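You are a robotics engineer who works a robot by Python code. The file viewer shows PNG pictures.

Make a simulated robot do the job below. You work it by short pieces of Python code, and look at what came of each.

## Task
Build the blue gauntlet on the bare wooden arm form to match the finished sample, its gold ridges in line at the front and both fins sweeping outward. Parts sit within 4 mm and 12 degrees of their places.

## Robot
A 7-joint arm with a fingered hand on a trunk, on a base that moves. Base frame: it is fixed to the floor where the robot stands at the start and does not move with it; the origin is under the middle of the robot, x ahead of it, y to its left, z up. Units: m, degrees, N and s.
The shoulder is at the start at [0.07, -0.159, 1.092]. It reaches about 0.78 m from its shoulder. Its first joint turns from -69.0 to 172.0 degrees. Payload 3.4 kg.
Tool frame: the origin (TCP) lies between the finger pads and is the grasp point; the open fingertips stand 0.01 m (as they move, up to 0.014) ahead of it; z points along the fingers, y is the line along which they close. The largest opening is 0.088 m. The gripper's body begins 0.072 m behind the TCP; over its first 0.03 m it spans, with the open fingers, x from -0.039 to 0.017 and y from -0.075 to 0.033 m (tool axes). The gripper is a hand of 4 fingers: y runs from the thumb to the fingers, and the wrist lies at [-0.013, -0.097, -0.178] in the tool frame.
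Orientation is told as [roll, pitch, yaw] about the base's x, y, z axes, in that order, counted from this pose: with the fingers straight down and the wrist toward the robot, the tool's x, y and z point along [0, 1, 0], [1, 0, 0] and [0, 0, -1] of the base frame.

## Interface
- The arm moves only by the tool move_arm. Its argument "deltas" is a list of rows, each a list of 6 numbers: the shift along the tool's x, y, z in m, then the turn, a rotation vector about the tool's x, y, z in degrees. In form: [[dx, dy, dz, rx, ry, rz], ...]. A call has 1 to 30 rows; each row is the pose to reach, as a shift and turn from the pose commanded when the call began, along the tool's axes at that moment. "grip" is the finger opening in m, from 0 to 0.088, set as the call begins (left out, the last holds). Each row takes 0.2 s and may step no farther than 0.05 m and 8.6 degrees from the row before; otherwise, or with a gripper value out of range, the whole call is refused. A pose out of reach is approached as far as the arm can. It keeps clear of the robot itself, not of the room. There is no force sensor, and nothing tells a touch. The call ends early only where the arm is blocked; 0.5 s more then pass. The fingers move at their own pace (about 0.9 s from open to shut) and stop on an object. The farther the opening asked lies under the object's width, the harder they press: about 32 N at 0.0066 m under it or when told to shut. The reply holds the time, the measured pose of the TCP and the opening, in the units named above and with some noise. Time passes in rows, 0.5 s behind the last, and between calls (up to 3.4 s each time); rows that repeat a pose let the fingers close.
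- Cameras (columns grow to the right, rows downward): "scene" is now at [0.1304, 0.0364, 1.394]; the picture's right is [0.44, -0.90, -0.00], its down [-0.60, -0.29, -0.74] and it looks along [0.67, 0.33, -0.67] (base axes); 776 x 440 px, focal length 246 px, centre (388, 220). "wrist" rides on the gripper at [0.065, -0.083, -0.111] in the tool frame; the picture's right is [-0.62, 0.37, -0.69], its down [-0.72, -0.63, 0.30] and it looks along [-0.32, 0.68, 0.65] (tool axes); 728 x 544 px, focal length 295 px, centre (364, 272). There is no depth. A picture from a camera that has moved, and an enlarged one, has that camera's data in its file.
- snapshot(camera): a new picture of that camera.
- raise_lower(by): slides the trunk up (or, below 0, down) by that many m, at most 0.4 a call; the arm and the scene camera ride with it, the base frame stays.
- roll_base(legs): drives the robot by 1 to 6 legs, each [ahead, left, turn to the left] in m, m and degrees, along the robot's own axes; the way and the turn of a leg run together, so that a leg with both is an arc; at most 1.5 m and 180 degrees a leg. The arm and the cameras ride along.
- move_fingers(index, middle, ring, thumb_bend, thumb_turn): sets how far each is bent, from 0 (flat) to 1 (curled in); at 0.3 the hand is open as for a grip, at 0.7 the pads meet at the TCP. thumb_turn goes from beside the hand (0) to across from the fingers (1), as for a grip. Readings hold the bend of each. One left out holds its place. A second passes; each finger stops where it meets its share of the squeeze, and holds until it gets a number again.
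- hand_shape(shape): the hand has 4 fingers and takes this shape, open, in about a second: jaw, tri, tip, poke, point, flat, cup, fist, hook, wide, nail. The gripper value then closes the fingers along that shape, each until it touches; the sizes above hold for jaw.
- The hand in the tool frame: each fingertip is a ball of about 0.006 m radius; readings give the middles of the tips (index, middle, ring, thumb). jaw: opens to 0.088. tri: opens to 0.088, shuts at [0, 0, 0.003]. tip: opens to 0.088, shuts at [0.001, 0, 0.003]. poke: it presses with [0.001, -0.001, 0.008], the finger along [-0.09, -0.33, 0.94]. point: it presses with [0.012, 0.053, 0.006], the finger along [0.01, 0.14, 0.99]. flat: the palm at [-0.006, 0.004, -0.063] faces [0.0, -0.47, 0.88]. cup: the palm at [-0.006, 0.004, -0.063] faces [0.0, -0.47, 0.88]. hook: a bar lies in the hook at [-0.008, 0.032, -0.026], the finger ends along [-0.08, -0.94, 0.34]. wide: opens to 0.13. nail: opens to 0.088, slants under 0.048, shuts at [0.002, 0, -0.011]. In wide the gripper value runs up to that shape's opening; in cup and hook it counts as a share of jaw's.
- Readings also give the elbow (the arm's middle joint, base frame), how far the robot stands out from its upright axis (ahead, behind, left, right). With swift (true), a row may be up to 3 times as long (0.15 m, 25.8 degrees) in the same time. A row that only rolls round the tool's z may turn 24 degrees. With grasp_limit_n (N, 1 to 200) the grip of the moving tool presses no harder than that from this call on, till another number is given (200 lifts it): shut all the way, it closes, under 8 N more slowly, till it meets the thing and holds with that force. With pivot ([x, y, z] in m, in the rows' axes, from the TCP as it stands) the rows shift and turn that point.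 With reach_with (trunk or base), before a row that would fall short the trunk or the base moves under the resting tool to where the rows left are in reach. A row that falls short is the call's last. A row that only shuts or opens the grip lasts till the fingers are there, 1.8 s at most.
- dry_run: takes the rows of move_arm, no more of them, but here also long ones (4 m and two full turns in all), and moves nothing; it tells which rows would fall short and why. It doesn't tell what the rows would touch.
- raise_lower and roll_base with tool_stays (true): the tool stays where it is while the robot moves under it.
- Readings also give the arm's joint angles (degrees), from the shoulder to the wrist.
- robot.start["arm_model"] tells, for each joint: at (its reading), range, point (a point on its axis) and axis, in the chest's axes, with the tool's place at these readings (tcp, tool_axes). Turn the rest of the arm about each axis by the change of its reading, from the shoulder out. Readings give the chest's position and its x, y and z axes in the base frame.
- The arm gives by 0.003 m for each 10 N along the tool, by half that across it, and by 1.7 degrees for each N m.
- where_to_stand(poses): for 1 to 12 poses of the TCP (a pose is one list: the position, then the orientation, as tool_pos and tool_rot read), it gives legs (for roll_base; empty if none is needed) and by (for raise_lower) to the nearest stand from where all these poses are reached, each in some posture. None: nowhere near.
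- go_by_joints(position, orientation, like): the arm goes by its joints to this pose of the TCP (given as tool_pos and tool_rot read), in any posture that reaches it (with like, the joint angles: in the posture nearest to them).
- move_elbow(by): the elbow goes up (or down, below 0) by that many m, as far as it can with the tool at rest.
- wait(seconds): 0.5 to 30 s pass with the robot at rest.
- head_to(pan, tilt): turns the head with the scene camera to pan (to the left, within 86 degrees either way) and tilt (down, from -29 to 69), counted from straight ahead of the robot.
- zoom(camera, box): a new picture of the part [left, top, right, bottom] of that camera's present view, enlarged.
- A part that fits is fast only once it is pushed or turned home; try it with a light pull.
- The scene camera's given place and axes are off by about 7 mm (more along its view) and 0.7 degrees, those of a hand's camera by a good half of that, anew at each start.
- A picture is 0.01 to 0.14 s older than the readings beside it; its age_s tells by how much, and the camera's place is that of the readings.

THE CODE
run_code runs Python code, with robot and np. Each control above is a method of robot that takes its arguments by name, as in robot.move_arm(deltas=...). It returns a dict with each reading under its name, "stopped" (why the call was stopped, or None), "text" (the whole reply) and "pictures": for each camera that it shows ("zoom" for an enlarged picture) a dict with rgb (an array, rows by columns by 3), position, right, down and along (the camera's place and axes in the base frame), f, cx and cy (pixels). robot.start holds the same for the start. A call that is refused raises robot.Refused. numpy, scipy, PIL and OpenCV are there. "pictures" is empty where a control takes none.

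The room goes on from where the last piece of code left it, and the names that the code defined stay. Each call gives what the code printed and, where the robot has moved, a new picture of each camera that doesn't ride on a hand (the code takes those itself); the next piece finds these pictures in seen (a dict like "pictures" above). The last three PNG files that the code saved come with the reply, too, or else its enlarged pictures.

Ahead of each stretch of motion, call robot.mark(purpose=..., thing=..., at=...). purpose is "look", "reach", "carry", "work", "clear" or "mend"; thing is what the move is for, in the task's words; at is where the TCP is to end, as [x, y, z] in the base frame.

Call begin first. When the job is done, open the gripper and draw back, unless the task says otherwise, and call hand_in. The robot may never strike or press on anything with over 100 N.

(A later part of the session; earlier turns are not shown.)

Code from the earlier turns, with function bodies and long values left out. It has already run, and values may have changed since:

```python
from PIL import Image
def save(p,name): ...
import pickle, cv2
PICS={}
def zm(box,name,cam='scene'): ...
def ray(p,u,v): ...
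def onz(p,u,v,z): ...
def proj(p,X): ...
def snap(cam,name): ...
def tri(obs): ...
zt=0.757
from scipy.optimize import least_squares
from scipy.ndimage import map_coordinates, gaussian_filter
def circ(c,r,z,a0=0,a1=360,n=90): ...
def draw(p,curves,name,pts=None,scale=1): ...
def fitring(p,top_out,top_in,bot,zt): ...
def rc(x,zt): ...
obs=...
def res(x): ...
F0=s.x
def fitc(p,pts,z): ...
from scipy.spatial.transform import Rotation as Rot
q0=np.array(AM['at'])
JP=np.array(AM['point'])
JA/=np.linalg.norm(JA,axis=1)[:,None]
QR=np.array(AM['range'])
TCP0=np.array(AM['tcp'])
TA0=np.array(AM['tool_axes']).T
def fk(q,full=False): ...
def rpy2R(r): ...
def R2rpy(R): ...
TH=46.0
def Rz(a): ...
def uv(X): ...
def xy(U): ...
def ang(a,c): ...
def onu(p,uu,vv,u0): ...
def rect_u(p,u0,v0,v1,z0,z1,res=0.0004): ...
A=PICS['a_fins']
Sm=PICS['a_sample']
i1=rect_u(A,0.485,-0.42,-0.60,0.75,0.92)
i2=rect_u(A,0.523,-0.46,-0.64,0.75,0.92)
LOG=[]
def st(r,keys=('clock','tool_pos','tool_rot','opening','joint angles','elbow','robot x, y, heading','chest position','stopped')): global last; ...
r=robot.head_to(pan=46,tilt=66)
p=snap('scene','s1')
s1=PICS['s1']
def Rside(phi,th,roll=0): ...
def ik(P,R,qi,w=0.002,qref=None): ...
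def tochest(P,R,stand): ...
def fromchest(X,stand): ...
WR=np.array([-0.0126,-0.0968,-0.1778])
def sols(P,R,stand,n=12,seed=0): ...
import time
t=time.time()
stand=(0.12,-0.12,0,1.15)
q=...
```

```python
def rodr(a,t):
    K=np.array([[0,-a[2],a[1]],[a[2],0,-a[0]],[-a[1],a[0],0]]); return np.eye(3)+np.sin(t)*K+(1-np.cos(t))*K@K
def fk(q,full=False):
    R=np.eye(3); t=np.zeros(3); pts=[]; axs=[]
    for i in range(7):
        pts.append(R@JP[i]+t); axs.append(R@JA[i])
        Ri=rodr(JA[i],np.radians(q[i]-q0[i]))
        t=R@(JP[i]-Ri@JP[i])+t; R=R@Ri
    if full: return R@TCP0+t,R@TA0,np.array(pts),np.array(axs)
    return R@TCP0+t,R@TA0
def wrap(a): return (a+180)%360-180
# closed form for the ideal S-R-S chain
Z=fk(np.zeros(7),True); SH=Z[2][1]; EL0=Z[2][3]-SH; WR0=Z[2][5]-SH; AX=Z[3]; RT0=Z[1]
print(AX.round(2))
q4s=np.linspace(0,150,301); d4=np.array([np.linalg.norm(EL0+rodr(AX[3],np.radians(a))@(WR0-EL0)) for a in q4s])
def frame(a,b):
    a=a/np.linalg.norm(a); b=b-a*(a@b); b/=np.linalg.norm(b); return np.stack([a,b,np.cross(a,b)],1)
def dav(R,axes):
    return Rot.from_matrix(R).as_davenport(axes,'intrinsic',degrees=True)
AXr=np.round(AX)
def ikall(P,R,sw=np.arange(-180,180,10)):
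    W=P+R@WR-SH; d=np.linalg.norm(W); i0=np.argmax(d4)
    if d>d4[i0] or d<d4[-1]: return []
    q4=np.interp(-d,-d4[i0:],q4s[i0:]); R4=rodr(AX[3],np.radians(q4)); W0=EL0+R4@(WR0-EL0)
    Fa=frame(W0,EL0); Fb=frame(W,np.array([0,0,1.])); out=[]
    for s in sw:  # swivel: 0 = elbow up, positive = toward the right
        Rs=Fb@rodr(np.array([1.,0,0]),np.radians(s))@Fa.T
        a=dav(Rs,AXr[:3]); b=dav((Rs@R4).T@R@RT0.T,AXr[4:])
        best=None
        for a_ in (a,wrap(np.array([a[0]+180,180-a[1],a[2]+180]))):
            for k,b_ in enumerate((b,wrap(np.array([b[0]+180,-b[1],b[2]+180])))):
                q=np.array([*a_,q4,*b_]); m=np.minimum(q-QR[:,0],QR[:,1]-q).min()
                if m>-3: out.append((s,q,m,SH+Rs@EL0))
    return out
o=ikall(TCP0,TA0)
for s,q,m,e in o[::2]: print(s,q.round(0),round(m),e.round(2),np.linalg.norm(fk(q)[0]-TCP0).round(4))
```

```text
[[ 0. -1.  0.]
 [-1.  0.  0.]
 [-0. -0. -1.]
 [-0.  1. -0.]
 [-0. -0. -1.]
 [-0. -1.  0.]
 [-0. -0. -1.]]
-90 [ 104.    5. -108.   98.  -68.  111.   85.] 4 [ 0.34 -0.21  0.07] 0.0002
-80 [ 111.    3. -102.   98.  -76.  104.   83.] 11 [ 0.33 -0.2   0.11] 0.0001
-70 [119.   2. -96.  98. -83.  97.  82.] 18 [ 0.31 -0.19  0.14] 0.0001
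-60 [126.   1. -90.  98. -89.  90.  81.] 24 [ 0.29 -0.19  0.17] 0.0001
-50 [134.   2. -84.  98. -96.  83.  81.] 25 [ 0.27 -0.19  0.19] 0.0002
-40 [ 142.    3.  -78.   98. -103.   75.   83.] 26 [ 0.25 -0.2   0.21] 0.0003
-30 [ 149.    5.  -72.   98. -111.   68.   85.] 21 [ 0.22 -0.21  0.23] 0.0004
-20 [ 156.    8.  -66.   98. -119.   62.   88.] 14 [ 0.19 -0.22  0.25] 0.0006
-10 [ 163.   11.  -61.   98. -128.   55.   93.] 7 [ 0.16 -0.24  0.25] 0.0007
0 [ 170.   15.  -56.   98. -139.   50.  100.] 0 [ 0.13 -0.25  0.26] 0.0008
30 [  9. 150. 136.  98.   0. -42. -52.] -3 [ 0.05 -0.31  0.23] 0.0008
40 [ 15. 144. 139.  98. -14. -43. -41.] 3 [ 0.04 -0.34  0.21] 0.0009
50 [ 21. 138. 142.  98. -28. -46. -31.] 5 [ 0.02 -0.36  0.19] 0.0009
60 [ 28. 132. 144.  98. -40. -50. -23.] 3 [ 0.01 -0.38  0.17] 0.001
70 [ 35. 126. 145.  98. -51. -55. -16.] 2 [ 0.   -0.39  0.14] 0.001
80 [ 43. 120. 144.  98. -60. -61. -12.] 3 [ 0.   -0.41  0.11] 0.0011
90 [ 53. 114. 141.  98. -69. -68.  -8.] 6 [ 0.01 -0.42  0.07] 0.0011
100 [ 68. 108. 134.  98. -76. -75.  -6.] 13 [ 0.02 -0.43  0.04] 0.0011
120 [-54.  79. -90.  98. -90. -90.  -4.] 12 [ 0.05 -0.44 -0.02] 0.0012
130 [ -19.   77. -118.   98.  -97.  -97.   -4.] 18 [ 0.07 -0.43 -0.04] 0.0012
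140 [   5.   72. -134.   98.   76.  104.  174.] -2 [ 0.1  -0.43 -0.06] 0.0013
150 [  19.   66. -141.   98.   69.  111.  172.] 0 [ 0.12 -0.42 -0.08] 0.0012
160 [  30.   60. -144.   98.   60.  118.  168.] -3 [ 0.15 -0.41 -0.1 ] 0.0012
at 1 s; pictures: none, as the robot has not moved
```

```python
def summ(P,R,stand,mm=8):
    o=ikall(*tochest(P,R,stand),sw=np.arange(-60,181,15)); s=''
    for br,f in (('q6+',lambda q:q[5]>0),('q6-',lambda q:q[5]<0)):
        oo=[x for x in o if f(x[1]) and x[2]>mm and x[1][0]>40]
        if oo:
            b=max(oo,key=lambda x:x[2]); s+=f' | {br} sw {[int(x[0]) for x in oo]} best {b[0]} {b[1].round(0)} m{b[2]:.0f}'
    return s
th=35
def keyposes(th,pl=(-10,50,20,40)):
    K=[]
    for n,c,d,zp,f in (('R0',(0.689,0.048),-70,0.827,pl[0]),('Rb',(0.517,-0.097),52,0.881,pl[1]),('Ra',(0.506,0.045),-42,0.935,pl[2]),('R3',(0.684,-0.105),21,0.989,pl[3])):
        K+=[(n+'pick',[*c,0.81],Rside(f-d,th)),(n+'top',[0.57,-0.274,1.09],Rside(f,th)),(n+'place',[0.57,-0.274,zp],Rside(f,th))]
    return K
for stand in [(0.03,-0.06,0,1.1),(0.03,-0.06,0,1.0)]:
    print(stand)
    for n,P,R in keyposes(th): print(n,summ(P,R,stand))
```

```text
(0.03, -0.06, 0, 1.1)
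R0pick  | q6+ sw [15, 30, 45, 60, 75, 90, 105, 120, 135] best 105 [ 62.  14.  95.  68.   4.  39. -39.] m37
R0top  | q6+ sw [15, 30, 45, 60] best 45 [147.  32.  38. 116.  70.  90.   7.] m23
R0place  | q6+ sw [0, 15, 30, 45, 60, 75, 90] best 30 [112.  14.  23. 107.  54.  80.  44.] m35 | q6- sw [0, 15, 30, 45, 60, 75] best 30 [ 112.   14.   23.  107. -126.  -80. -136.] m35
Rbpick  | q6+ sw [30, 45, 60] best 45 [101.  -5.  40. 103.  61.  96.  47.] m18 | q6- sw [30, 45, 60] best 45 [ 101.   -5.   40.  103. -119.  -96. -133.] m18
Rbtop  | q6+ sw [90] best 90 [139.  81.  54. 122.  62.  46. -67.] m22 | q6- sw [90] best 90 [ 139.   81.   54.  122. -118.  -46.  113.] m22
Rbplace  | q6+ sw [-30, -15, 0, 15, 30, 45, 60, 75] best -15 [127.   3. -20. 118. -30.  60.  86.] m26 | q6- sw [-30, -15, 0, 15, 30] best 0 [ 131.   16.  -13.  118.  149.  -53. -107.] m15
Rapick  | q6+ sw [30, 45, 60, 75, 90, 105, 120] best 60 [ 94.  13.  46. 113.   2.  69.  14.] m31
Ratop  | q6+ sw [60, 75, 90, 105] best 75 [141.  64.  51. 127.  47.  77. -24.] m17 | q6- sw [75, 90, 105] best 90 [ 108.   69.   87.  127. -138.  -86.  147.] m17
Raplace  | q6+ sw [-15, 0, 15, 30, 45, 60, 75, 90, 105] best 0 [142.   2.  -3. 128.  22.  50.  61.] m16 | q6- sw [15, 30, 45] best 30 [ 140.   29.   10.  128. -155.  -61. -148.] m9
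R3pick  | q6+ sw [15, 30, 45, 60, 75, 90, 105, 120, 135] best 75 [80. 18. 66. 79. 18. 75.  1.] m40 | q6- sw [15, 30, 45] best 30 [ 101.   -1.   28.   79. -135.  -61. -153.] m19
R3top  | q6+ sw [90, 105] best 90 [127.  79.  67. 126.  52.  58. -52.] m18 | q6- sw [90, 105] best 90 [ 127.   79.   67.  126. -128.  -58.  128.] m18
R3place  | q6+ sw [-15, 0, 15, 30, 45, 60, 75, 90] best -15 [149.  -6. -20. 128. -25.  44.  94.] m16 | q6- sw [-15, 75, 90] best 90 [  80.   82.   96.  128. -150.  -53.  137.] m14
(0.03, -0.06, 0, 1.0)
R0pick  | q6+ sw [15, 30, 45, 60, 75, 90, 105, 120, 135] best 90 [ 81.  18.  85.  80.  21.  46. -37.] m41 | q6- sw [30, 75] best 75 [  91.   16.   71.   80. -156.  -42.  155.] m8
R0top  | q6+ sw [45, 60] best 45 [156.  31.  42. 107.  79.  92.  -9.] m14
R0place  | q6+ sw [0, 15, 30, 45, 60, 75] best 15 [134.   5.  15. 116.  69.  67.  41.] m28 | q6- sw [0, 15, 30, 45, 60] best 15 [ 134.    5.   15.  116. -111.  -67. -139.] m28
Rbpick  | q6+ sw [30, 45] best 45 [116.   2.  48. 114.  68.  99.  40.] m16 | q6- sw [30, 45] best 45 [ 116.    2.   48.  114. -112.  -99. -140.] m16
Rbtop  | q6+ sw [90, 105] best 105 [107.  75. 106. 112.  74.  65. -79.] m32 | q6- sw [90, 105] best 105 [ 107.   75.  106.  112. -106.  -65.  101.] m32
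Rbplace  | q6+ sw [-30, -15, 0, 15, 30, 45, 60, 75, 90] best -15 [146.  -2. -24. 124. -41.  50.  98.] m20 | q6- sw [-30, -15, 0, 15, 75, 90] best -15 [146.  -2. -24. 124. 139. -50. -82.] m20
Rapick  | q6+ sw [15, 30, 45, 60, 75, 90, 105, 120] best 30 [127.  -0.  37. 124.  19.  60.  33.] m20
Ratop  | q6+ sw [75, 90, 105] best 90 [126.  64.  85. 118.  56.  89. -42.] m26 | q6- sw [75, 90, 105] best 90 [ 126.   64.   85.  118. -124.  -89.  138.] m26
Raplace  | q6+ sw [-15, 30, 45, 60, 75, 90, 105] best 60 [149.  55.  29. 130.  41.  68.  -7.] m14 | q6- sw [30, 75, 90, 105] best 90 [  96.   71.   89.  130. -148.  -84.  151.] m14
R3pick  | q6+ sw [15, 30, 45, 60, 75, 90, 105, 120, 135] best 60 [102.  18.  56.  89.  36.  75.   3.] m40 | q6- sw [15, 30] best 15 [ 122.   -7.   21.   89. -121.  -52. -154.] m16
R3top  | q6+ sw [90, 105] best 105 [103.  72. 112. 116.  63.  75. -66.] m28 | q6- sw [90, 105] best 105 [ 103.   72.  112.  116. -117.  -75.  114.] m28
R3place  | q6+ sw [90, 105] best 90 [126.  79.  68. 126.  51.  58. -52.] m18 | q6- sw [90, 105] best 90 [ 126.   79.   68.  126. -129.  -58.  128.] m18
at 1 s; pictures: none, as the robot has not moved
```

```python
for stand in [(0.06,-0.08,0,1.1),(0.12,-0.12,0,1.15),(0.15,-0.15,15,1.2)]:
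    print(stand)
    for th in (50,70,90):
        print(' A',th,'pick near',summ([0.487,-0.5,0.86],Rside(90,th),stand))
        print(' A',th,'place L',summ([0.57,-0.165,0.875],Rside(-90,th),stand,0))
        print(' R',th,'pick far',summ([0.525,-0.565,0.86],Rside(90,th),stand))
        print(' R',th,'place',summ([0.57,-0.385,0.875],Rside(90,th),stand))
    for th in (90,110,130):
        print(' B',th,'pick',summ([0.487,-0.5,0.86],Rside(-90,th),stand,0))
        print(' B',th,'place',summ([0.57,-0.165,0.875],Rside(90,th),stand))
```

```text
-30, 15, 30, 45, 60] best -45 [  98.   19.  -48.   42. -149.  106.  -56.] m9 | q6- sw [-60, -45, -30, -15, 0, 15, 30, 45, 60] best -15 [ 105.   28.  -23.   42.    6. -103.  134.] m12
 B 110 place  | q6+ sw [0, 15, 30, 45, 60, 75, 90, 105, 120] best 30 [131.  11.  31. 112.  70.  51. -84.] m32 | q6- sw [0, 15, 30, 45, 60, 75, 90, 105] best 30 [ 131.   11.   31.  112. -110.  -51.   96.] m32
 B 130 pick 
 B 130 place  | q6+ sw [15, 30, 45, 60, 75] best 45 [117.  11.  45. 105.  65.  81. -97.] m34 | q6- sw [15, 30, 45, 60, 75] best 45 [ 117.   11.   45.  105. -115.  -81.   83.] m34
(0.12, -0.12, 0, 1.15)
 A 50 pick near  | q6+ sw [-60, -45, -30, -15, 0, 15, 75, 90, 105] best -15 [ 124.   42.  -40.   94. -103.   69.   76.] m46 | q6- sw [-60, -45, -30, -15, 0, 15, 60, 75, 90, 105, 120] best -15 [ 124.   42.  -40.   94.   77.  -69. -104.] m46
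 A 50 place L  | q6+ sw [15, 30, 45] best 30 [ 94. -15.  30.  44. 143. 109.  53.] m6 | q6- sw [15, 30, 45] best 30 [  94.  -15.   30.   44.  -37. -109. -127.] m6
 R 50 pick far  | q6+ sw [-60, -45, -30, -15, 0, 15, 30, 75, 90] best 0 [ 121.   56.  -26.   69. -122.   66.   95.] m42 | q6- sw [-60, -45, -30, -15, 0, 15, 30, 45, 75, 90] best 0 [121.  56. -26.  69.  58. -66. -85.] m49
 R 50 place  | q6+ sw [-60, -45, -30, -15, 0, 15, 30, 45] best -15 [123.  22. -30. 105. -84.  63.  77.] m39 | q6- sw [-60, -45, -30, -15, 0, 15, 30, 45, 60, 75, 90] best -15 [ 123.   22.  -30.  105.   96.  -63. -103.] m39
 A 70 pick near  | q6+ sw [-60, -45, -30, -15, 0, 15, 60] best -45 [112.  16. -52. 109. -74.  77.  60.] m35 | q6- sw [-60, -45, -30, -15, 0, 15, 60, 75, 90, 105, 120] best -45 [ 112.   16.  -52.  109.  106.  -77. -120.] m35
 A 70 place L  | q6+ sw [30, 45, 60, 75] best 45 [100.   0.  44.  60. 139.  98.  49.] m17 | q6- sw [0, 15, 30, 45, 60, 75] best 45 [ 100.    0.   44.   60.  -41.  -98. -131.] m17
 R 70 pick far  | q6+ sw [-60, -45, -30, -15, 0, 15, 30, 75, 90, 105, 120] best -30 [117.  31. -46.  88. -89.  66.  71.] m49 | q6- sw [-60, -45, -30, -15, 0, 15, 30, 75, 90, 105, 120] best -30 [ 117.   31.  -46.   88.   91.  -66. -109.] m49
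 R 70 place  | q6+ sw [-45, -30, -15, 0, 15, 30, 45, 60, 75, 90] best -15 [130.  12. -29. 115. -71.  47.  60.] m29 | q6- sw [-45, -30, -15, 0, 15, 30, 45, 60, 75, 90] best -15 [ 130.   12.  -29.  115.  109.  -47. -120.] m29
 A 90 pick near  | q6+ sw [-60, -45, -30, -15, 0, 15, 75] best -45 [116.   5. -50. 122. -57.  65.  42.] m22 | q6- sw [-60, -45, -30, -15, 0, 75, 90, 105, 120] best -45 [ 116.    5.  -50.  122.  123.  -65. -138.] m22
 A 90 place L  | q6+ sw [-15, 30, 45, 60, 75, 90, 105] best 60 [ 98.  16.  57.  70. 135.  91.  41.] m24 | q6- sw [0, 15, 30, 45, 60, 75, 90, 105] best 45 [ 105.   10.   43.   70.  -32.  -86. -145.] m27
 R 90 pick far  | q6+ sw [-60, -45, -30, -15, 0, 15, 30] best -30 [122.  21. -46. 103. -73.  51.  48.] m41 | q6- sw [-60, -45, -30, -15, 0, 15, 30, 75, 90, 105, 120] best 75 [ 82. 102.  76. 103. -95. -31.   2.] m41
 R 90 place  | q6+ sw [-30, -15, 0, 15, 30, 45, 60, 75] best -15 [134.   3. -23. 123. -43.  34.  32.] m21 | q6- sw [-30, -15, 45, 60, 75] best -15 [ 134.    3.  -23.  123.  137.  -34. -148.] m21
 B 90 pick  | q6+ sw [-60, -45, 0, 15, 30, 45, 60, 75] best 30 [124.  45.   6.  85. 135.  79.   1.] m29 | q6- sw [-60, -45, -30, -15, 0, 60, 75] best -30 [114.   5. -34.  85.  13. -68. 142.] m28
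 B 90 place  | q6+ sw [0, 15, 30, 45, 60, 75, 90, 105, 120] best 15 [134.  -0.  20. 125.  38.  33. -31.] m19 | q6- sw [15, 30, 45, 60, 75, 90, 105] best 15 [ 134.   -0.   20.  125. -142.  -33.  149.] m19
 B 110 pick  | q6+ sw [-60, -45, -30, 15, 30, 45, 60, 75] best -60 [  96.    3.  -58.   73. -135.   92.  -70.] m23 | q6- sw [-60, -45, -30, -15, 0, 15, 30, 45, 60] best -15 [114.  23. -26.  73.   7. -81. 133.] m34
 B 110 place  | q6+ sw [15, 30, 45, 60, 75, 90, 105] best 45 [117.  13.  42. 119.  59.  69. -73.] m25 | q6- sw [15, 30, 45, 60, 75, 90, 105] best 45 [ 117.   13.   42.  119. -121.  -69.  107.] m25
 B 130 pick  | q6+ sw [-60, -45, -30, 30, 45, 60] best 45 [ 99.  59.  35.  56. 144. 105. -34.] m10 | q6- sw [-60, -45, -30, -15, 0, 15, 30, 45, 60] best 0 [106.  39. -10.  56.   0. -99. 126.] m16
 B 130 place  | q6+ sw [30, 45, 60, 75] best 45 [111.   1.  45. 109.  66.  86. -83.] m24 | q6- sw [30, 45, 60, 75] best 45 [ 111.    1.   45.  109. -114.  -86.   97.] m24
(0.15, -0.15, 15, 1.2)
 A 50 pick near  | q6+ sw [-60, -45, -30, -15, 30, 75] best -30 [117.  58. -50.  97. -95.  78.  62.] m37 | q6- sw [-60, -45, -30, -15, 30, 45, 60, 75] best -30 [ 117.   58.  -50.   97.   85.  -78. -118.] m37
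 A 50 place L  | q6+ sw [15, 30, 45, 60, 75] best 30 [ 97.   0.  28.  65. 147.  93.  63.] m17 | q6- sw [0, 15, 30, 45, 60, 75] best 30 [  97.    0.   28.   65.  -33.  -93. -117.] m22
 R 50 pick far  | q6+ sw [-60, -45, -30, -15, 0, 75, 90, 105] best -15 [ 124.   69.  -46.   75. -110.   73.   79.] m42 | q6- sw [-60, -45, -30, -15, 0, 30, 45, 60, 75, 90, 105] best 30 [ 51. 103.  65.  75.  24. -53. -80.] m44
 R 50 place  | q6+ sw [-60, -45, -30, -15, 0, 15, 75] best -30 [113.  33. -39. 112. -74.  76.  63.] m32 | q6- sw [-60, -45, -30, -15, 0, 15, 60, 75, 90, 105] best -30 [ 113.   33.  -39.  112.  106.  -76. -117.] m32
 A 70 pick near  | q6+ sw [-60, -45, -30, -15, 60, 75] best -45 [110.  40. -53. 113. -72.  78.  44.] m31 | q6- sw [-60, -45, -30, -15, 45, 60, 75] best -45 [ 110.   40.  -53.  113.  108.  -78. -136.] m31
 A 70 place L  | q6+ sw [30, 45, 60, 75, 90] best 45 [100.  17.  39.  78. 139.  83.  58.] m25 | q6- sw [-15, 0, 15, 30, 45, 60, 75, 90] best 30 [ 106.    9.   27.   78.  -28.  -78. -130.] m32
 R 70 pick far  | q6+ sw [-60, -45, -30, -15, 0, 60, 75, 90] best -30 [121.  52. -54.  94. -87.  66.  56.] m49 | q6- sw [-60, -45, -30, -15, 0, 45, 60, 75, 90] best -30 [ 121.   52.  -54.   94.   93.  -66. -124.] m48
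 R 70 place  | q6+ sw [-60, -45, -30, -15, 0, 15, 60, 75, 90, 105] best -60 [ 99.   2. -50. 124. -47.  85.  63.] m20 | q6- sw [-60, -45, -30, -15, 0, 15, 60, 75, 90, 105] best -60 [  99.    2.  -50.  124.  133.  -85. -117.] m20
 A 90 pick near  | q6+ sw [-60, -45, -30, -15, 0, 45, 60, 75] best -60 [100.  22. -52. 126. -46.  81.  33.] m18 | q6- sw [-60, -45, 60, 75] best -60 [ 100.   22.  -52.  126.  134.  -81. -147.] m18
 A 90 place L  | q6+ sw [-15, 30, 45, 60, 75, 90, 105] best 60 [ 97.  35.  51.  87. 132.  78.  49.] m32 | q6- sw [0, 15, 30, 45, 60, 75, 90, 105] best 60 [  97.   35.   51.   87.  -48.  -78. -131.] m37
 R 90 pick far  | q6+ sw [-60, -45, -30, -15, 0, 45] best -60 [ 99.  28. -56. 109. -53.  76.  43.] m35 | q6- sw [-60, -45, -30, -15, 0, 45, 60, 75, 90] best -60 [  99.   28.  -56.  109.  127.  -76. -137.] m35
 R 90 place  | q6+ sw [-60, -45, -30, -15, 0, 15, 30, 75, 90, 105] best -45 [112.  -2. -40. 132. -33.  62.  41.] m12 | q6- sw [-60, -45, -30, 75, 90, 105] best -45 [ 112.   -2.  -40.  132.  147.  -62. -139.] m12
 B 90 pick  | q6+ sw [-60, -45, 0, 15, 30, 45, 75, 90] best 30 [141.  62. -18.  98. 126.  68.   7.] m29 | q6- sw [-60, -45, -30, -15, 0, 45, 75, 90] best -45 [105.  12. -46.  98.  31. -56. 127.] m35
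 B 90 place  | q6+ sw [0, 15, 30, 45, 60, 75, 90, 105] best 0 [128.  -9.   7. 133.  23.  42.   4.] m11 | q6- sw [30, 45, 60, 75] best 30 [ 122.   18.   18.  133. -149.  -55.  152.] m11
 B 110 pick  | q6+ sw [-60, -45, -30, 15, 30, 45, 75, 90] best -60 [  94.   16.  -55.   87. -133.   79.  -77.] m31 | q6- sw [-60, -45, -30, -15, 0, 15, 30, 45] best -30 [110.  31. -40.  87.  20. -68. 120.] m47
 B 110 place  | q6+ sw [15, 30, 45, 60, 75, 90] best 30 [118.   7.  26. 126.  57.  64. -47.] m18 | q6- sw [15, 30, 45, 60, 75, 90] best 30 [ 118.    7.   26.  126. -123.  -64.  133.] m18
 B 130 pick  | q6+ sw [-60, -45, -30, 15, 30, 45, 60, 75] best 45 [127.  83.   4.  71. 139.  94. -33.] m21 | q6- sw [-60, -45, -30, -15, 0, 15, 30, 45, 60, 75] best 0 [115.  57. -21.  71.  -3. -84. 124.] m31
 B 130 place  | q6+ sw [15, 30, 45, 60] best 45 [105.   7.  37. 114.  66.  88. -68.] m27 | q6- sw [15, 30, 45, 60] best 45 [ 105.    7.   37.  114. -114.  -88.  112.] m27
at 1 s; pictures: none, as the robot has not moved
```

```python
tgt=xy([0.02,-0.06,0])[:2]-np.array([-0.0016,-0.0015]); ps=np.radians(46)
M=np.array([[np.sin(ps),-(1-np.cos(ps))],[1-np.cos(ps),np.sin(ps)]])/ps
a,l=np.linalg.solve(M,tgt); print(a,l)
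robot.mark(purpose='reach',thing='largest blue gauntlet plate',at=[0.66,-0.09,1.068])
r=robot.roll_base(legs=[[float(a),float(l),46.0]]); st(r); print(r['text'])
r=robot.head_to(pan=-15,tilt=46); st(r)
p=snap('scene','s2'); print({k:v for k,v in p.items() if k!='rgb'})
p=snap('wrist','w2')
```

```text
0.04511479688920252 -0.04793720203402992
clock: 3.9; tool_pos: [0.6617, -0.0865, 1.0674]; tool_rot: [0.1, 0.0, 45.8]; opening: 0.0875; joint angles: [156.0, 102.9, 66.2, 97.6, -95.6, -95.3, -4.3]; elbow: [0.4173, -0.2814, 1.0546]; robot x, y, heading: [0.0571, -0.0261, 45.6]; chest position: [0.0584, -0.0268, 1.0919]; stopped: None
clock: 3.9
tool_pos: [0.6617, -0.0865, 1.0674]
tool_rot: [0.1, 0.0, 45.8]
opening: 0.0875
shape: jaw
bend: [0.3, 0.3, 0.3, 0.3, 0.97]
fingertips: [[0.0051, 0.0489, 0.0021], [-0.0089, 0.0498, 0.0025], [-0.0229, 0.0503, -0.0001], [0.0, -0.0494, 0.0003]]
joint angles: [156.0, 102.9, 66.2, 97.6, -95.6, -95.3, -4.3]
elbow: [0.4173, -0.2814, 1.0546]
trunk travel left (down, up): [-0.715, 0.125]
robot x, y, heading: [0.0571, -0.0261, 45.6]
stands out: [0.441, 0.257, 0.259, 0.528]
chest position: [0.0584, -0.0268, 1.0919]
chest axes: [[0.6972, 0.7169, 0.0005], [-0.7169, 0.6972, 0.0019], [0.001, -0.0017, 1.0]]
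head pan, tilt: [46.0, 65.9]
clock: 5.6; tool_pos: [0.6619, -0.0865, 1.0672]; tool_rot: [0.1, 0.0, 45.8]; opening: 0.0875; joint angles: [156.0, 102.9, 66.2, 97.6, -95.6, -95.3, -4.3]; elbow: [0.4163, -0.2832, 1.0531]; robot x, y, heading: [0.0571, -0.0261, 45.6]; chest position: [0.0587, -0.0266, 1.0919]; stopped: None
{'position': array([0.1688, 0.0525, 1.3881]), 'right': array([ 0.5117, -0.8591, -0.002 ]), 'down': array([-0.6188, -0.367 , -0.6946]), 'along': array([ 0.596 ,  0.3567, -0.7194]), 'f': 246.0, 'cx': 388.0, 'cy': 220.0, 'age_s': 0.035}
at 6 s; pictures: scene, s2.png, w2.png
```

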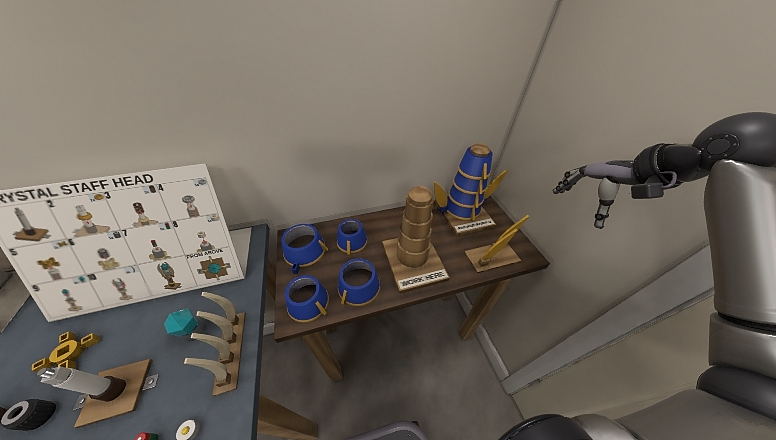

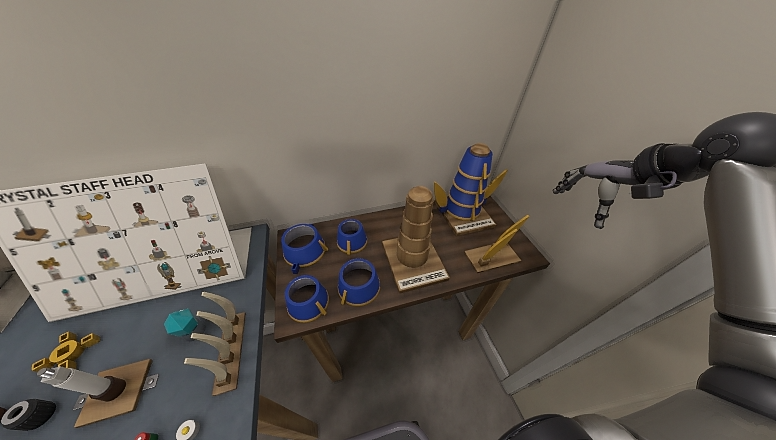

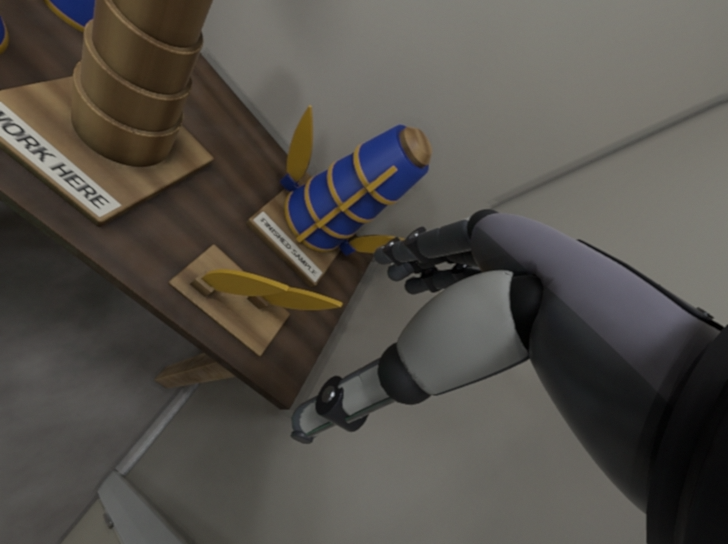

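```python
POSE={}
def zm(box,name,cam='scene'):
    r=robot.zoom(camera=cam,box=box); p=r['pictures']['zoom']; p['cam']=cam; p['state']=dict(LOG[-1]); PICS[name]=p; save(p,name+'.png'); return p
def snap(cam,name):
    r=robot.snapshot(camera=cam); p=r['pictures'][cam]; p['cam']=cam; p['state']=dict(LOG[-1]); PICS[name]=p; save(p,name+'.png'); return p
for k in PICS: PICS[k].setdefault('cam','wrist' if k.startswith('w') else 'scene')
zm([545,140,690,235],'b_hand'); zm([375,205,555,300],'b_mid'); zm([160,200,360,420],'w2fins',cam='wrist')
```

```text
at 6 s; pictures: b_hand.png, b_mid.png, w2fins.png
```

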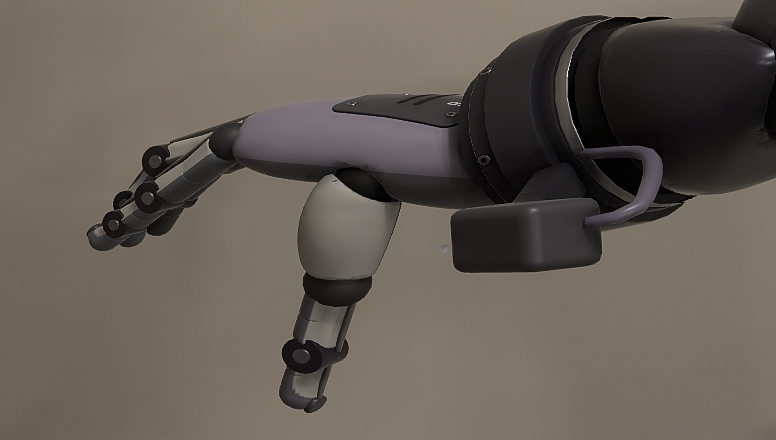

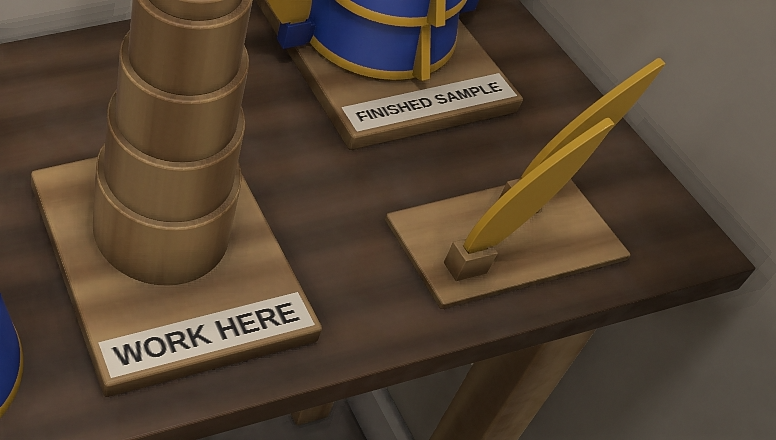

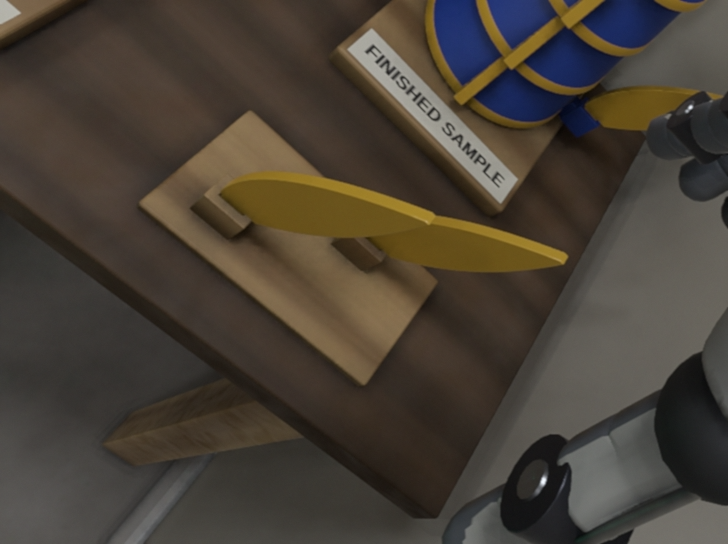

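```python
zm([0,20,230,230],'w2form',cam='wrist'); zm([270,190,560,460],'w2hand',cam='wrist'); zm([262,210,400,345],'b_rings')
```

```text
at 6 s; pictures: w2form.png, w2hand.png, b_rings.png
```

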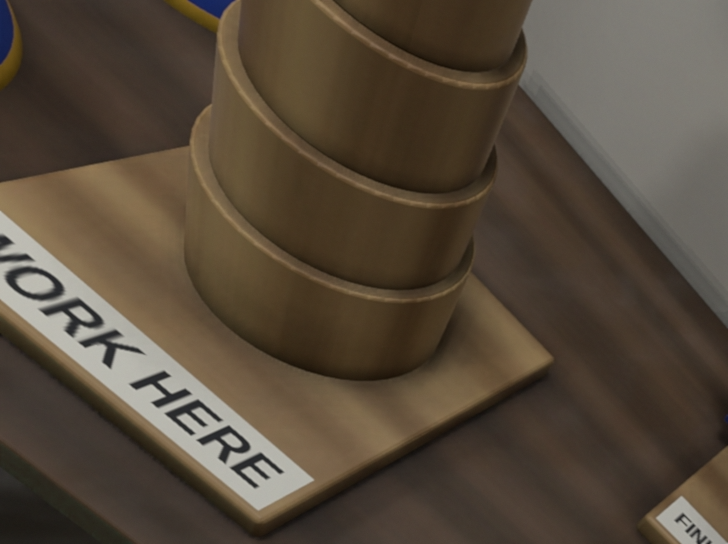

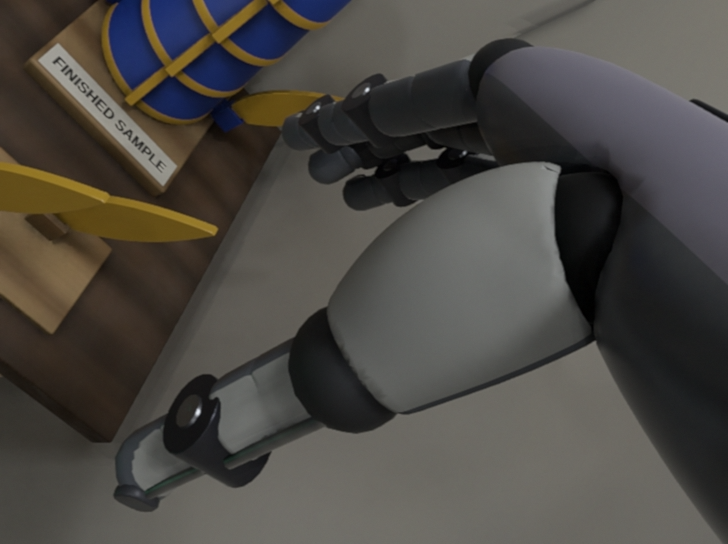

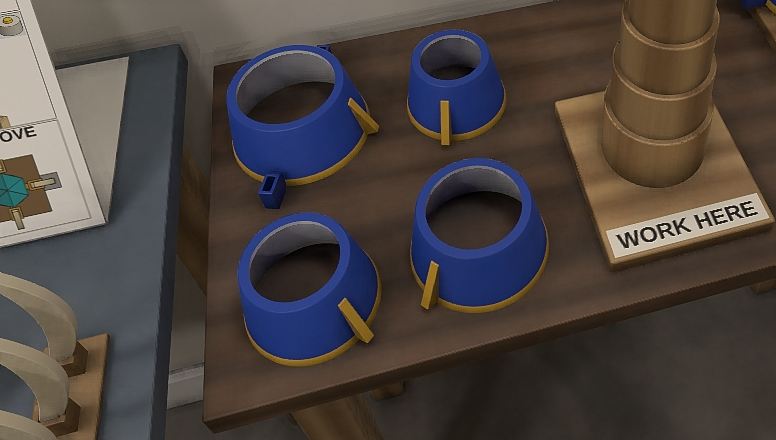

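```python
def subpix(name,uvs,w=5):
    g=cv2.cvtColor(PICS[name]['rgb'],cv2.COLOR_RGB2GRAY).astype(np.float32)
    c=np.array([uvs],np.float32).reshape(-1,1,2)
    c2=cv2.cornerSubPix(g,c.copy(),(w,w),(-1,-1),(3,40,0.001)).reshape(2)
    return tuple(c2) if np.linalg.norm(c2-uvs)<3 else uvs
OBS={ # static points
'wTL':[('a_form',331,386),('b_mid',98,342),('b_rings',606,231)],
'wBL':[('a_form',343,417),('b_mid',110,379),('b_rings',616,258)],
'wTR':[('a_form',497,333),('b_mid',298,292),('w2form',313,480)],
'wBR':[('a_form',513,359),('b_mid',314,325),('w2form',260,509)],
'sTL':[('a_fins',140,157),('b_mid',341,108),('w2fins',372,29)],
'sBL':[('a_fins',161,187),('b_mid',356,132),('w2fins',347,50)],
'sTR':[('a_fins',335,103),('b_mid',498,73),('w2fins',517,178)],
'sBR':[('a_fins',359,129),('b_mid',515,94),('w2fins',501,203)]}
for k in OBS: OBS[k]=[(n,*subpix(n,(u,v))) for n,u,v in OBS[k]]
OBS.update({'tipN':[('a_fins',473,144),('b_mid',610,121),('w2fins',433,218)],
'tipF':[('a_fins',529,67),('b_mid',662,61),('w2fins',566,258)],
'pBL':[('a_fins',206,290),('b_mid',387,214),('w2fins',250,111)],
'pFL':[('a_fins',284,398),('b_mid',443,303),('w2fins',139,203)],
'pFR':[('a_fins',514,319),('b_mid',630,255),('w2fins',363,383),('w0z',242,93)],
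'tFR':[('a_fins',670,323),('b_mid',756,267),('w2fins',436,517),('w0z',528,334)]})
def toolpose(s): return np.array(s['tool_pos']),rpy2R(s['tool_rot'])
HOBS=[] # (pic,u,v,tool point,sigma m)
ft=np.array(last['fingertips'])
for i,(a,b) in enumerate([((100,238),(298,131)),((131,235),(326,167)),((157,224),(360,194)),((298,391),(137,470))]):
    HOBS+= [('b_hand',*a,ft[i],0.001 if i<3 else 0.002),('w2hand',*b,ft[i],0.0007 if i<3 else 0.002)]
CAL={'scene':np.zeros(6),'wrist':np.zeros(6)}
def corr(p,c=None):
    if isinstance(p,str): p=PICS[p]
    c=CAL[p['cam']] if c is None else c
    Rc=np.stack([p['right'],p['down'],p['along']],1); U,_,Vt=np.linalg.svd(Rc); Rc=U@Vt
    R2=Rc@Rot.from_rotvec(c[3:]).as_matrix(); q=dict(p); q.update(position=np.array(p['position'])+Rc@c[:3],right=R2[:,0],down=R2[:,1],along=R2[:,2]); return q
def bundle(verbose=True):
    keys=list(OBS); X0=np.array([tri([(corr(n),u,v) for n,u,v in OBS[k]])[0] for k in keys])
    names=sorted({o[0] for k in keys for o in OBS[k]}|{h[0] for h in HOBS})
    def res(x):
        cal={'scene':x[:6],'wrist':x[6:12]}; X=x[12:].reshape(-1,3); C={n:corr(n,cal[PICS[n]['cam']]) for n in names}; o=[]
        for k,Xk in zip(keys,X):
            for n,u,v in OBS[k]:
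                p=C[n]; d=np.linalg.norm(Xk-p['position']); o+=list((proj(p,Xk)[0]-[u,v])/p['f']*d/0.0008)
        for n,u,v,pt,sg in HOBS:
            p=C[n]; P,R=toolpose(p['state']); Xk=P+R@pt; d=np.linalg.norm(Xk-p['position']); o+=list((proj(p,Xk)[0]-[u,v])/p['f']*d/sg)
        o+=list(x[:3]/[0.005,0.005,0.008])+list(x[3:6]/0.009)+list(x[6:9]/0.003)+list(x[9:12]/0.005)
        for grp in (['wTL','wBL','wTR','wBR','sTL','sBL','sTR','sBR'],['pBL','pFL','pFR']):
            zz=np.array([X[keys.index(k),2] for k in grp]); o+=list((zz-zz.mean())/0.0003)
        return np.array(o)
    s=least_squares(res,np.concatenate([CAL['scene'],CAL['wrist'],X0.ravel()]),x_scale=0.01,loss='soft_l1')
    CAL['scene']=s.x[:6]; CAL['wrist']=s.x[6:12]; PT=dict(zip(keys,s.x[12:].reshape(-1,3)))
    cov=np.linalg.inv(s.jac.T@s.jac); sd=np.sqrt(np.diag(cov))
    if verbose:
        print('rms',np.sqrt(np.mean(s.fun**2)).round(2),'max',np.abs(s.fun).max().round(1))
        for c in CAL: print(c,(CAL[c][:3]*1000).round(1),np.degrees(CAL[c][3:]).round(2))
        for i,k in enumerate(keys): print(k,uv(PT[k]).round(4),(sd[12+3*i:15+3*i]*1000).round(1))
    return PT,s
PT,sb=bundle()
```

```text
rms 0.63 max 2.3
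scene [7.9 0.9 2.9] [ 0.17  0.12 -0.66]
wrist [-3.3  4.1  4.6] [ 0.02 -0.09 -0.18]
wTL [ 0.4887 -0.2143  0.7787] [1.6 1.7 3.5]
wBL [ 0.4621 -0.2148  0.7786] [1.6 1.6 3.5]
wTR [ 0.4911 -0.3546  0.7787] [2.1 1.1 3.5]
wBR [ 0.4651 -0.3548  0.7786] [2.  1.  3.5]
sTL [ 0.6387 -0.4557  0.7786] [3.1 1.5 3.5]
sBL [ 0.6121 -0.4566  0.7786] [3.  1.4 3.5]
sTR [ 0.642  -0.5968  0.7787] [4.  1.5 3.5]
sBR [ 0.6165 -0.5969  0.7786] [3.8 1.4 3.5]
tipN [ 0.4876 -0.5373  0.9029] [2.8 0.7 2.8]
tipF [ 0.525  -0.6016  0.9033] [3.8 0.9 3.1]
pBL [ 0.5428 -0.4492  0.7659] [2.7 1.1 3.5]
pFL [ 0.4645 -0.4507  0.7659] [2.4 0.9 3.5]
pFR [ 0.4678 -0.5994  0.7659] [3.1 1.2 3.5]
tFR [ 0.4395 -0.6848  0.7593] [3.4 1.5 3.5]
at 6 s; pictures: none, as the robot has not moved
```

```python
def intool(X,s):
    P,R=toolpose(s); return R.T@(X-P)
for n,a,b in [('iMCP',(230,140),(500,72)),('iPIP',(152,200),(368,108)),('iDIP',(116,226),(318,122)),('tCMC',(362,190),(580,235)),('tMCP',(337,286),(347,372)),('tIP',(314,353),(215,430))]:
    X,e=tri([(corr('b_hand'),*a),(corr('w2hand'),*b)]); print(n,intool(X,last).round(4),np.round(e,4))
robot.mark(purpose='reach',thing='largest blue gauntlet plate',at=[0.66,-0.09,1.068])
r=robot.hand_shape(shape='wide'); st(r); print(r['fingertips'],r['bend'])
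zm([535,135,680,240],'c_hand'); zm([230,170,560,470],'w3hand',cam='wrist')
```

```text
iMCP [ 0.0096  0.0245 -0.0669] [0.0005 0.0005]
iPIP [ 0.0082  0.0385 -0.0285] [0.0004 0.0004]
iDIP [ 0.007   0.0465 -0.0079] [0.0001 0.0001]
tCMC [ 0.011  -0.0262 -0.0814] [0.0008 0.0008]
tMCP [ 0.0002 -0.0348 -0.0417] [0.0002 0.0002]
tIP [ 0.0008 -0.0447 -0.0162] [0.0001 0.0001]
clock: 6.5; tool_pos: [0.6619, -0.0865, 1.0672]; tool_rot: [0.1, 0.0, 45.8]; opening: 0.1282; joint angles: [156.0, 102.9, 66.2, 97.6, -95.6, -95.3, -4.3]; elbow: [0.4163, -0.2832, 1.0531]; robot x, y, heading: [0.0571, -0.0261, 45.6]; chest position: [0.0587, -0.0266, 1.0919]; stopped: None
[[0.0052, 0.0689, -0.0102], [-0.0086, 0.0703, -0.0099], [-0.0235, 0.0675, -0.012], [-0.0003, -0.0697, -0.0113]] [0.14, 0.16, 0.15, 0.0, 1.0]
at 6 s; pictures: scene, c_hand.png, w3hand.png
```

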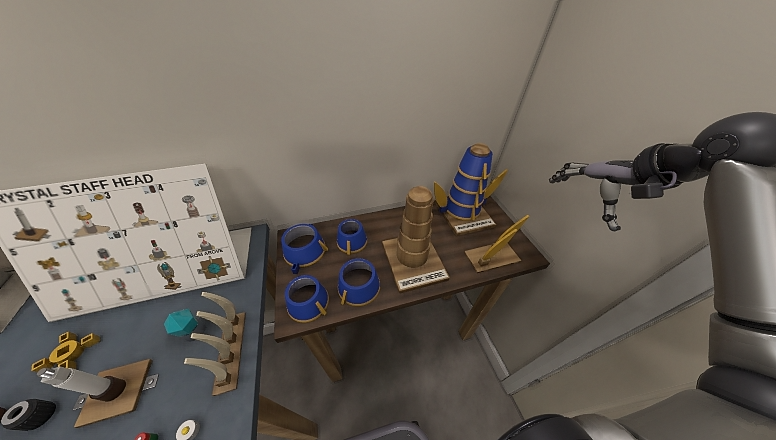

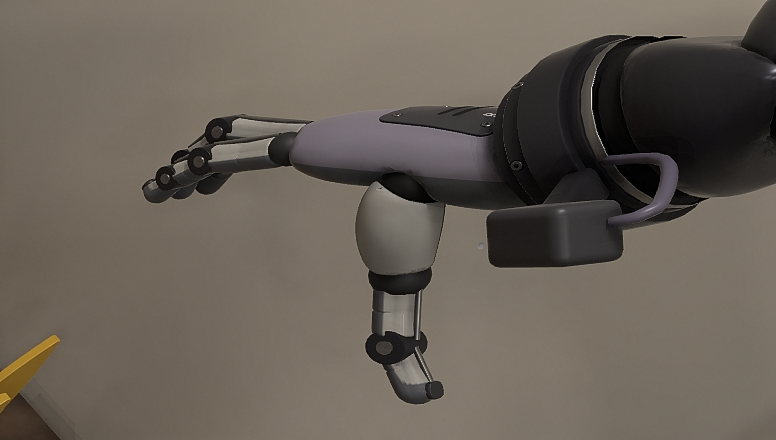

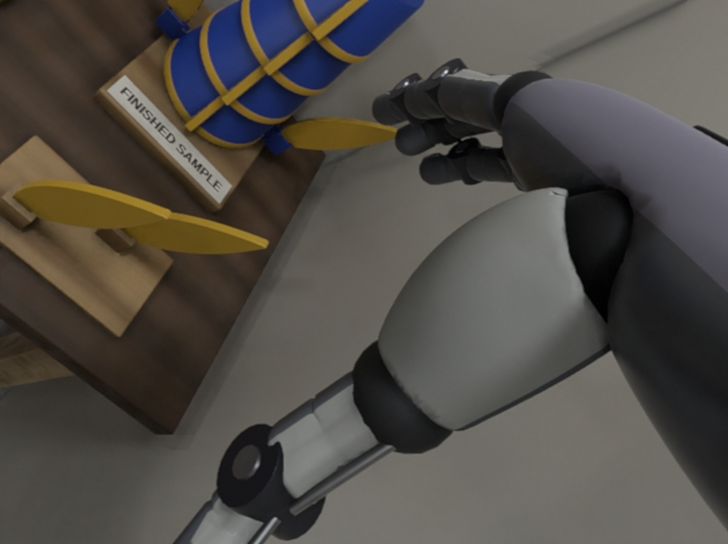

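```python
for n,a,b in [('iMCP',(283,150),(520,105)),('iPIP',(203,164),(449,90)),('iDIP',(170,180),(408,100)),('itip',(153,192),(388,107)),('mtip',(181,189),(413,139)),('rtip',(207,184),(436,168)),('tMCP',(400,277),(405,398)),('tIP',(397,346),(270,478))]:
    X,e=tri([(corr('c_hand'),*a),(corr('w3hand'),*b)]); print(n,intool(X,last).round(4),np.round(e,4))
# rectify the head view on tool planes
def rect_tool(name,x0,res=0.0003,yr=(0.09,-0.17),zr=(-0.22,0.03)):
    p=corr(name); P,R=toolpose(p['state']); ys=np.arange(yr[0],yr[1],-res); zs=np.arange(zr[0],zr[1],res); Y,Zz=np.meshgrid(ys,zs)
    X=np.stack([np.full(Y.size,x0),Y.ravel(),Zz.ravel()],-1)@R.T+P; q=proj(p,X).astype(np.float32)
    im=cv2.remap(p['rgb'],q[:,0].reshape(Y.shape),q[:,1].reshape(Y.shape),cv2.INTER_CUBIC); im=np.clip(im*1.5,0,255).astype(np.uint8)
    for y in np.arange(-0.16,0.09,0.02):
        c=int(round((yr[0]-y)/res)); im[::4,c]=(0,255,0); cv2.putText(im,f'{y*1000:.0f}',(c+2,12),0,0.4,(255,255,0))
    for z in np.arange(-0.2,0.03,0.02):
        c=int(round((z-zr[0])/res)); im[c,::4]=(0,255,0); cv2.putText(im,f'{z*1000:.0f}',(2,c-2),0,0.4,(255,255,0))
    return im
Image.fromarray(rect_tool('c_hand',0.005)).save('o1.png'); Image.fromarray(rect_tool('c_hand',0.065)).save('o2.png')
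print(intool(corr('c_hand')['position'],last))
```

```text
iMCP [ 0.0086  0.0257 -0.0651] [0.0001 0.0001]
iPIP [ 0.0081  0.0541 -0.0393] [0.0008 0.0008]
iDIP [ 0.0064  0.0655 -0.021 ] [0.0001 0.0001]
itip [ 0.0054  0.0708 -0.01  ] [0.0002 0.0002]
mtip [-0.0087  0.0686 -0.0114] [0.0006 0.0006]
rtip [-0.0223  0.0674 -0.0127] [0.0005 0.0005]
tMCP [-0.0048 -0.0368 -0.0434] [0. 0.]
tIP [-0.0001 -0.055  -0.023 ] [0.0003 0.0003]
[ 0.44290059 -0.24495962 -0.3174262 ]
at 6 s; pictures: o1.png, o2.png
```

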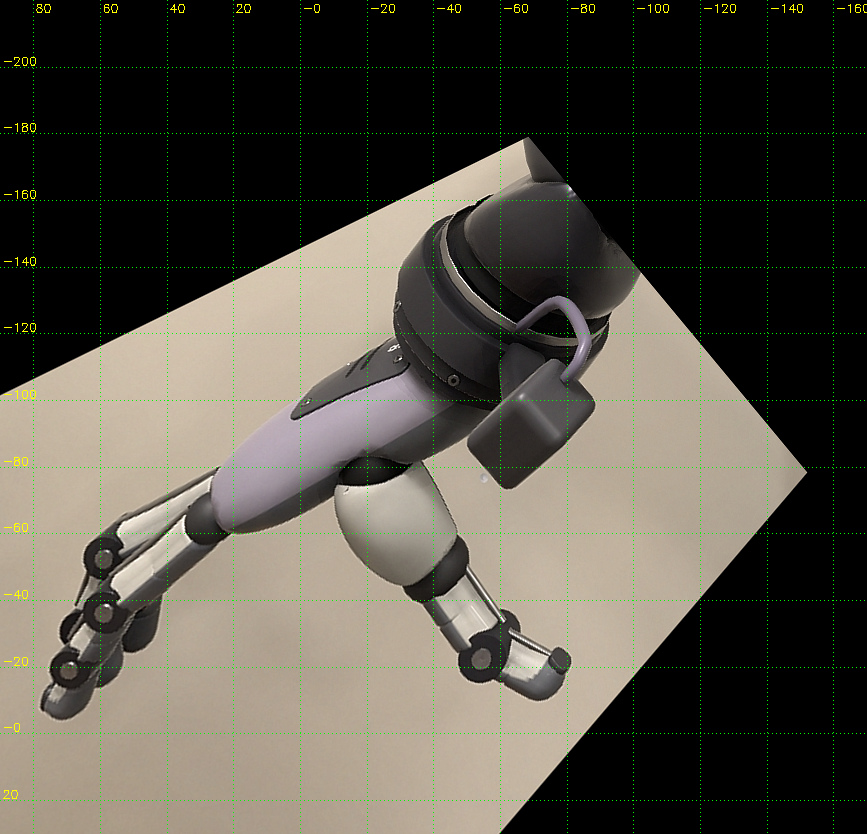

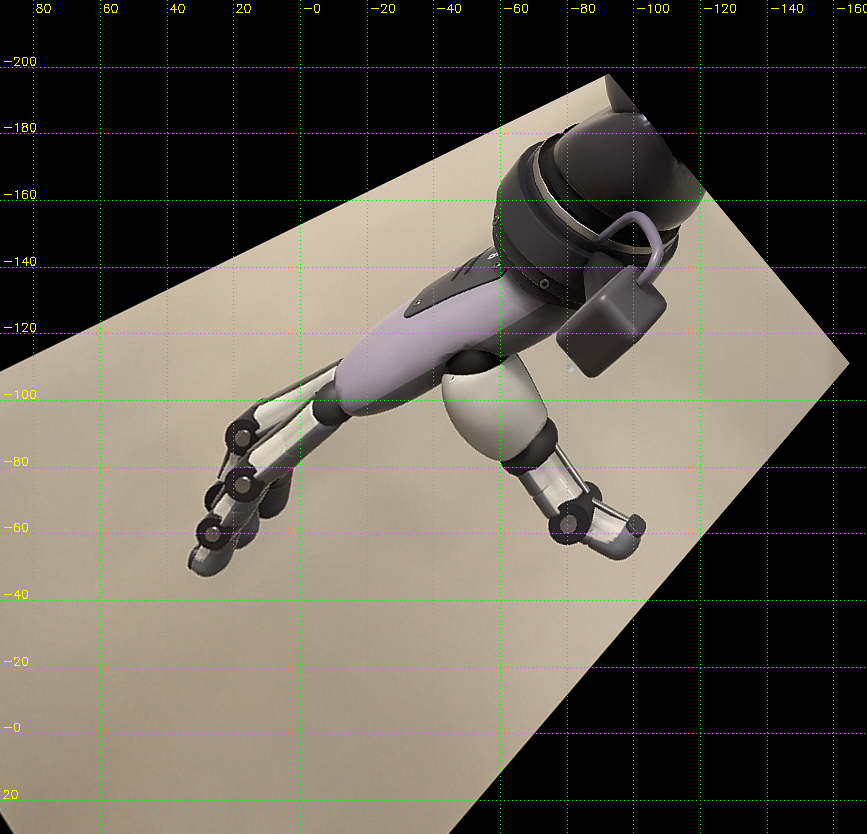

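```python
TH=47.2; zt=0.760; zb=0.776
def edgepts(p,curve,pol=0,w=4.0,chan=None,sig=1.0,thr=2.0):
    """search along the normals of a projected 3-d curve for the strongest colour edge"""
    q=proj(p,curve); t=np.gradient(q,axis=0); t/=np.linalg.norm(t,axis=1)[:,None]; n=np.stack([t[:,1],-t[:,0]],1)
    key='_g%.1f'%sig; src=PICS[p['name']] if 'name' in p else p
    if key not in src: src[key]=np.stack([gaussian_filter(p['rgb'][...,c].astype(float),sig) for c in range(3)],-1)
    im=src[key]; s=np.arange(-w,w+0.01,0.25); out=[]; idx=[]; H,W=im.shape[:2]
    for i in range(len(q)):
        if not(w+2<q[i,0]<W-w-3 and w+2<q[i,1]<H-w-3): continue
        L=q[i]+s[:,None]*n[i]
        v=np.stack([map_coordinates(im[...,c],[L[:,1],L[:,0]],order=1) for c in range(3)],-1)
        d=(v[4:]-v[:-4]); g=np.linalg.norm(d,axis=1) if chan is None else (np.abs(d@chan) if pol==0 else pol*(d@chan))
        k=np.argmax(g)
        if 0<k<len(g)-1 and g[k]>thr:
            m=g>0.8*g[k]; a=k; b=k
            while a>0 and m[a-1]: a-=1
            while b<len(g)-1 and m[b+1]: b+=1
            ww=g[a:b+1]-0.8*g[k]; out.append(q[i]+n[i]*(s[2:-2][a:b+1]@ww/ww.sum())); idx.append(i)
    return np.array(out).reshape(-1,2),np.array(idx,int)
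def refit(p,top_out,top_in,bot): return fitring(corr(p),top_out,top_in,bot,zt)
R0=refit('a_r0',[(254,190),(300,110),(390,79),(450,92),(478,135),(440,205),(340,240),(275,225)],[(271,180),(310,115),(390,89),(445,103),(463,138),(425,198),(340,227),(288,213)],[(270,300),(300,332),(400,343),(450,326),(500,288),(524,250)])
R3=refit('a_r3',[(247,160),(280,100),(360,72),(425,88),(454,130),(420,194),(335,219),(270,200)],[(270,152),(300,106),(360,86),(410,98),(432,133),(400,183),(340,203),(290,188)],[(240,285),(265,335),(320,362),(400,359),(460,328),(503,255)])
Ra=refit('a_r12',[(140,255),(175,178),(245,145),(300,160),(328,205),(300,270),(215,311),(160,295)],[(160,245),(190,183),(245,159),(292,170),(313,208),(285,262),(218,294),(175,280)],[(151,340),(180,388),(235,406),(300,391),(340,362),(381,275)])
Rb=refit('a_r12',[(433,120),(465,62),(535,38),(595,55),(626,110),(600,170),(520,200),(460,180)],[(451,120),(478,68),(535,50),(585,65),(610,112),(585,162),(522,185),(472,165)],[(428,210),(445,255),(500,290),(560,290),(620,258),(657,175)])
for n,R in zip('0 b a 3'.split(),(R0,Rb,Ra,R3)): print(n,R[0].round(4),uv([*R[0][:2],0]).round(4))
W2=corr('w2form')
obs2=[(corr(p),pts,a,b) for p,pts,a,b in obs]+[(W2,[(186,265),(215,320),(280,363),(350,380),(400,375),(440,345)],0,None),(W2,[(215,195),(260,243),(320,275),(390,289),(440,280)],1,0),(W2,[(245,70),(290,130),(350,172),(420,192),(465,185)],2,1),(W2,[(345,10),(400,50),(470,72),(505,65)],3,2)]
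def res(x):
    c=x[:2]; r=x[2:8]; z=x[8:14]; o=[]
    for p,pts,ri,zi in obs2:
        for u,v in pts:
            X=onz(p,u,v,x[14] if zi is None else x[14]+z[zi]); o.append(np.hypot(*(X[:2]-c))-r[ri])
    return o
s=least_squares(res,[*F0,zb]); print(s.x.round(4),np.abs(s.fun).max()); F1=s.x; print(uv([*F1[:2],0]))
draw(corr('b_rings'),sum([rc(R[0],zt) for R in (R0,Ra,Rb,R3)],[])+[circ(F1[:2],F1[2+i],F1[14]+F1[8+i]) for i in range(4)],'o1')
```

```text
0 [0.4465 0.5137 0.064  0.0515 0.0441 0.0651] [0.6803 0.0214 0.    ]
b [0.4335 0.2929 0.0645 0.0469 0.0388 0.0593] [ 0.5095 -0.119   0.    ]
a [0.3234 0.3806 0.0652 0.0413 0.0336 0.0544] [0.499  0.0214 0.    ]
3 [0.5532 0.4073 0.0646 0.0368 0.0288 0.0496] [ 0.6748 -0.1292  0.    ]
[0.5953 0.2101 0.0482 0.043  0.0381 0.033  0.0274 0.0193 0.0637 0.1178
 0.1706 0.2234 0.2363 0.2458 0.7774] 0.0031246637315766046
[ 0.55865387 -0.29400109  0.        ]
at 6 s; pictures: o1.png
```

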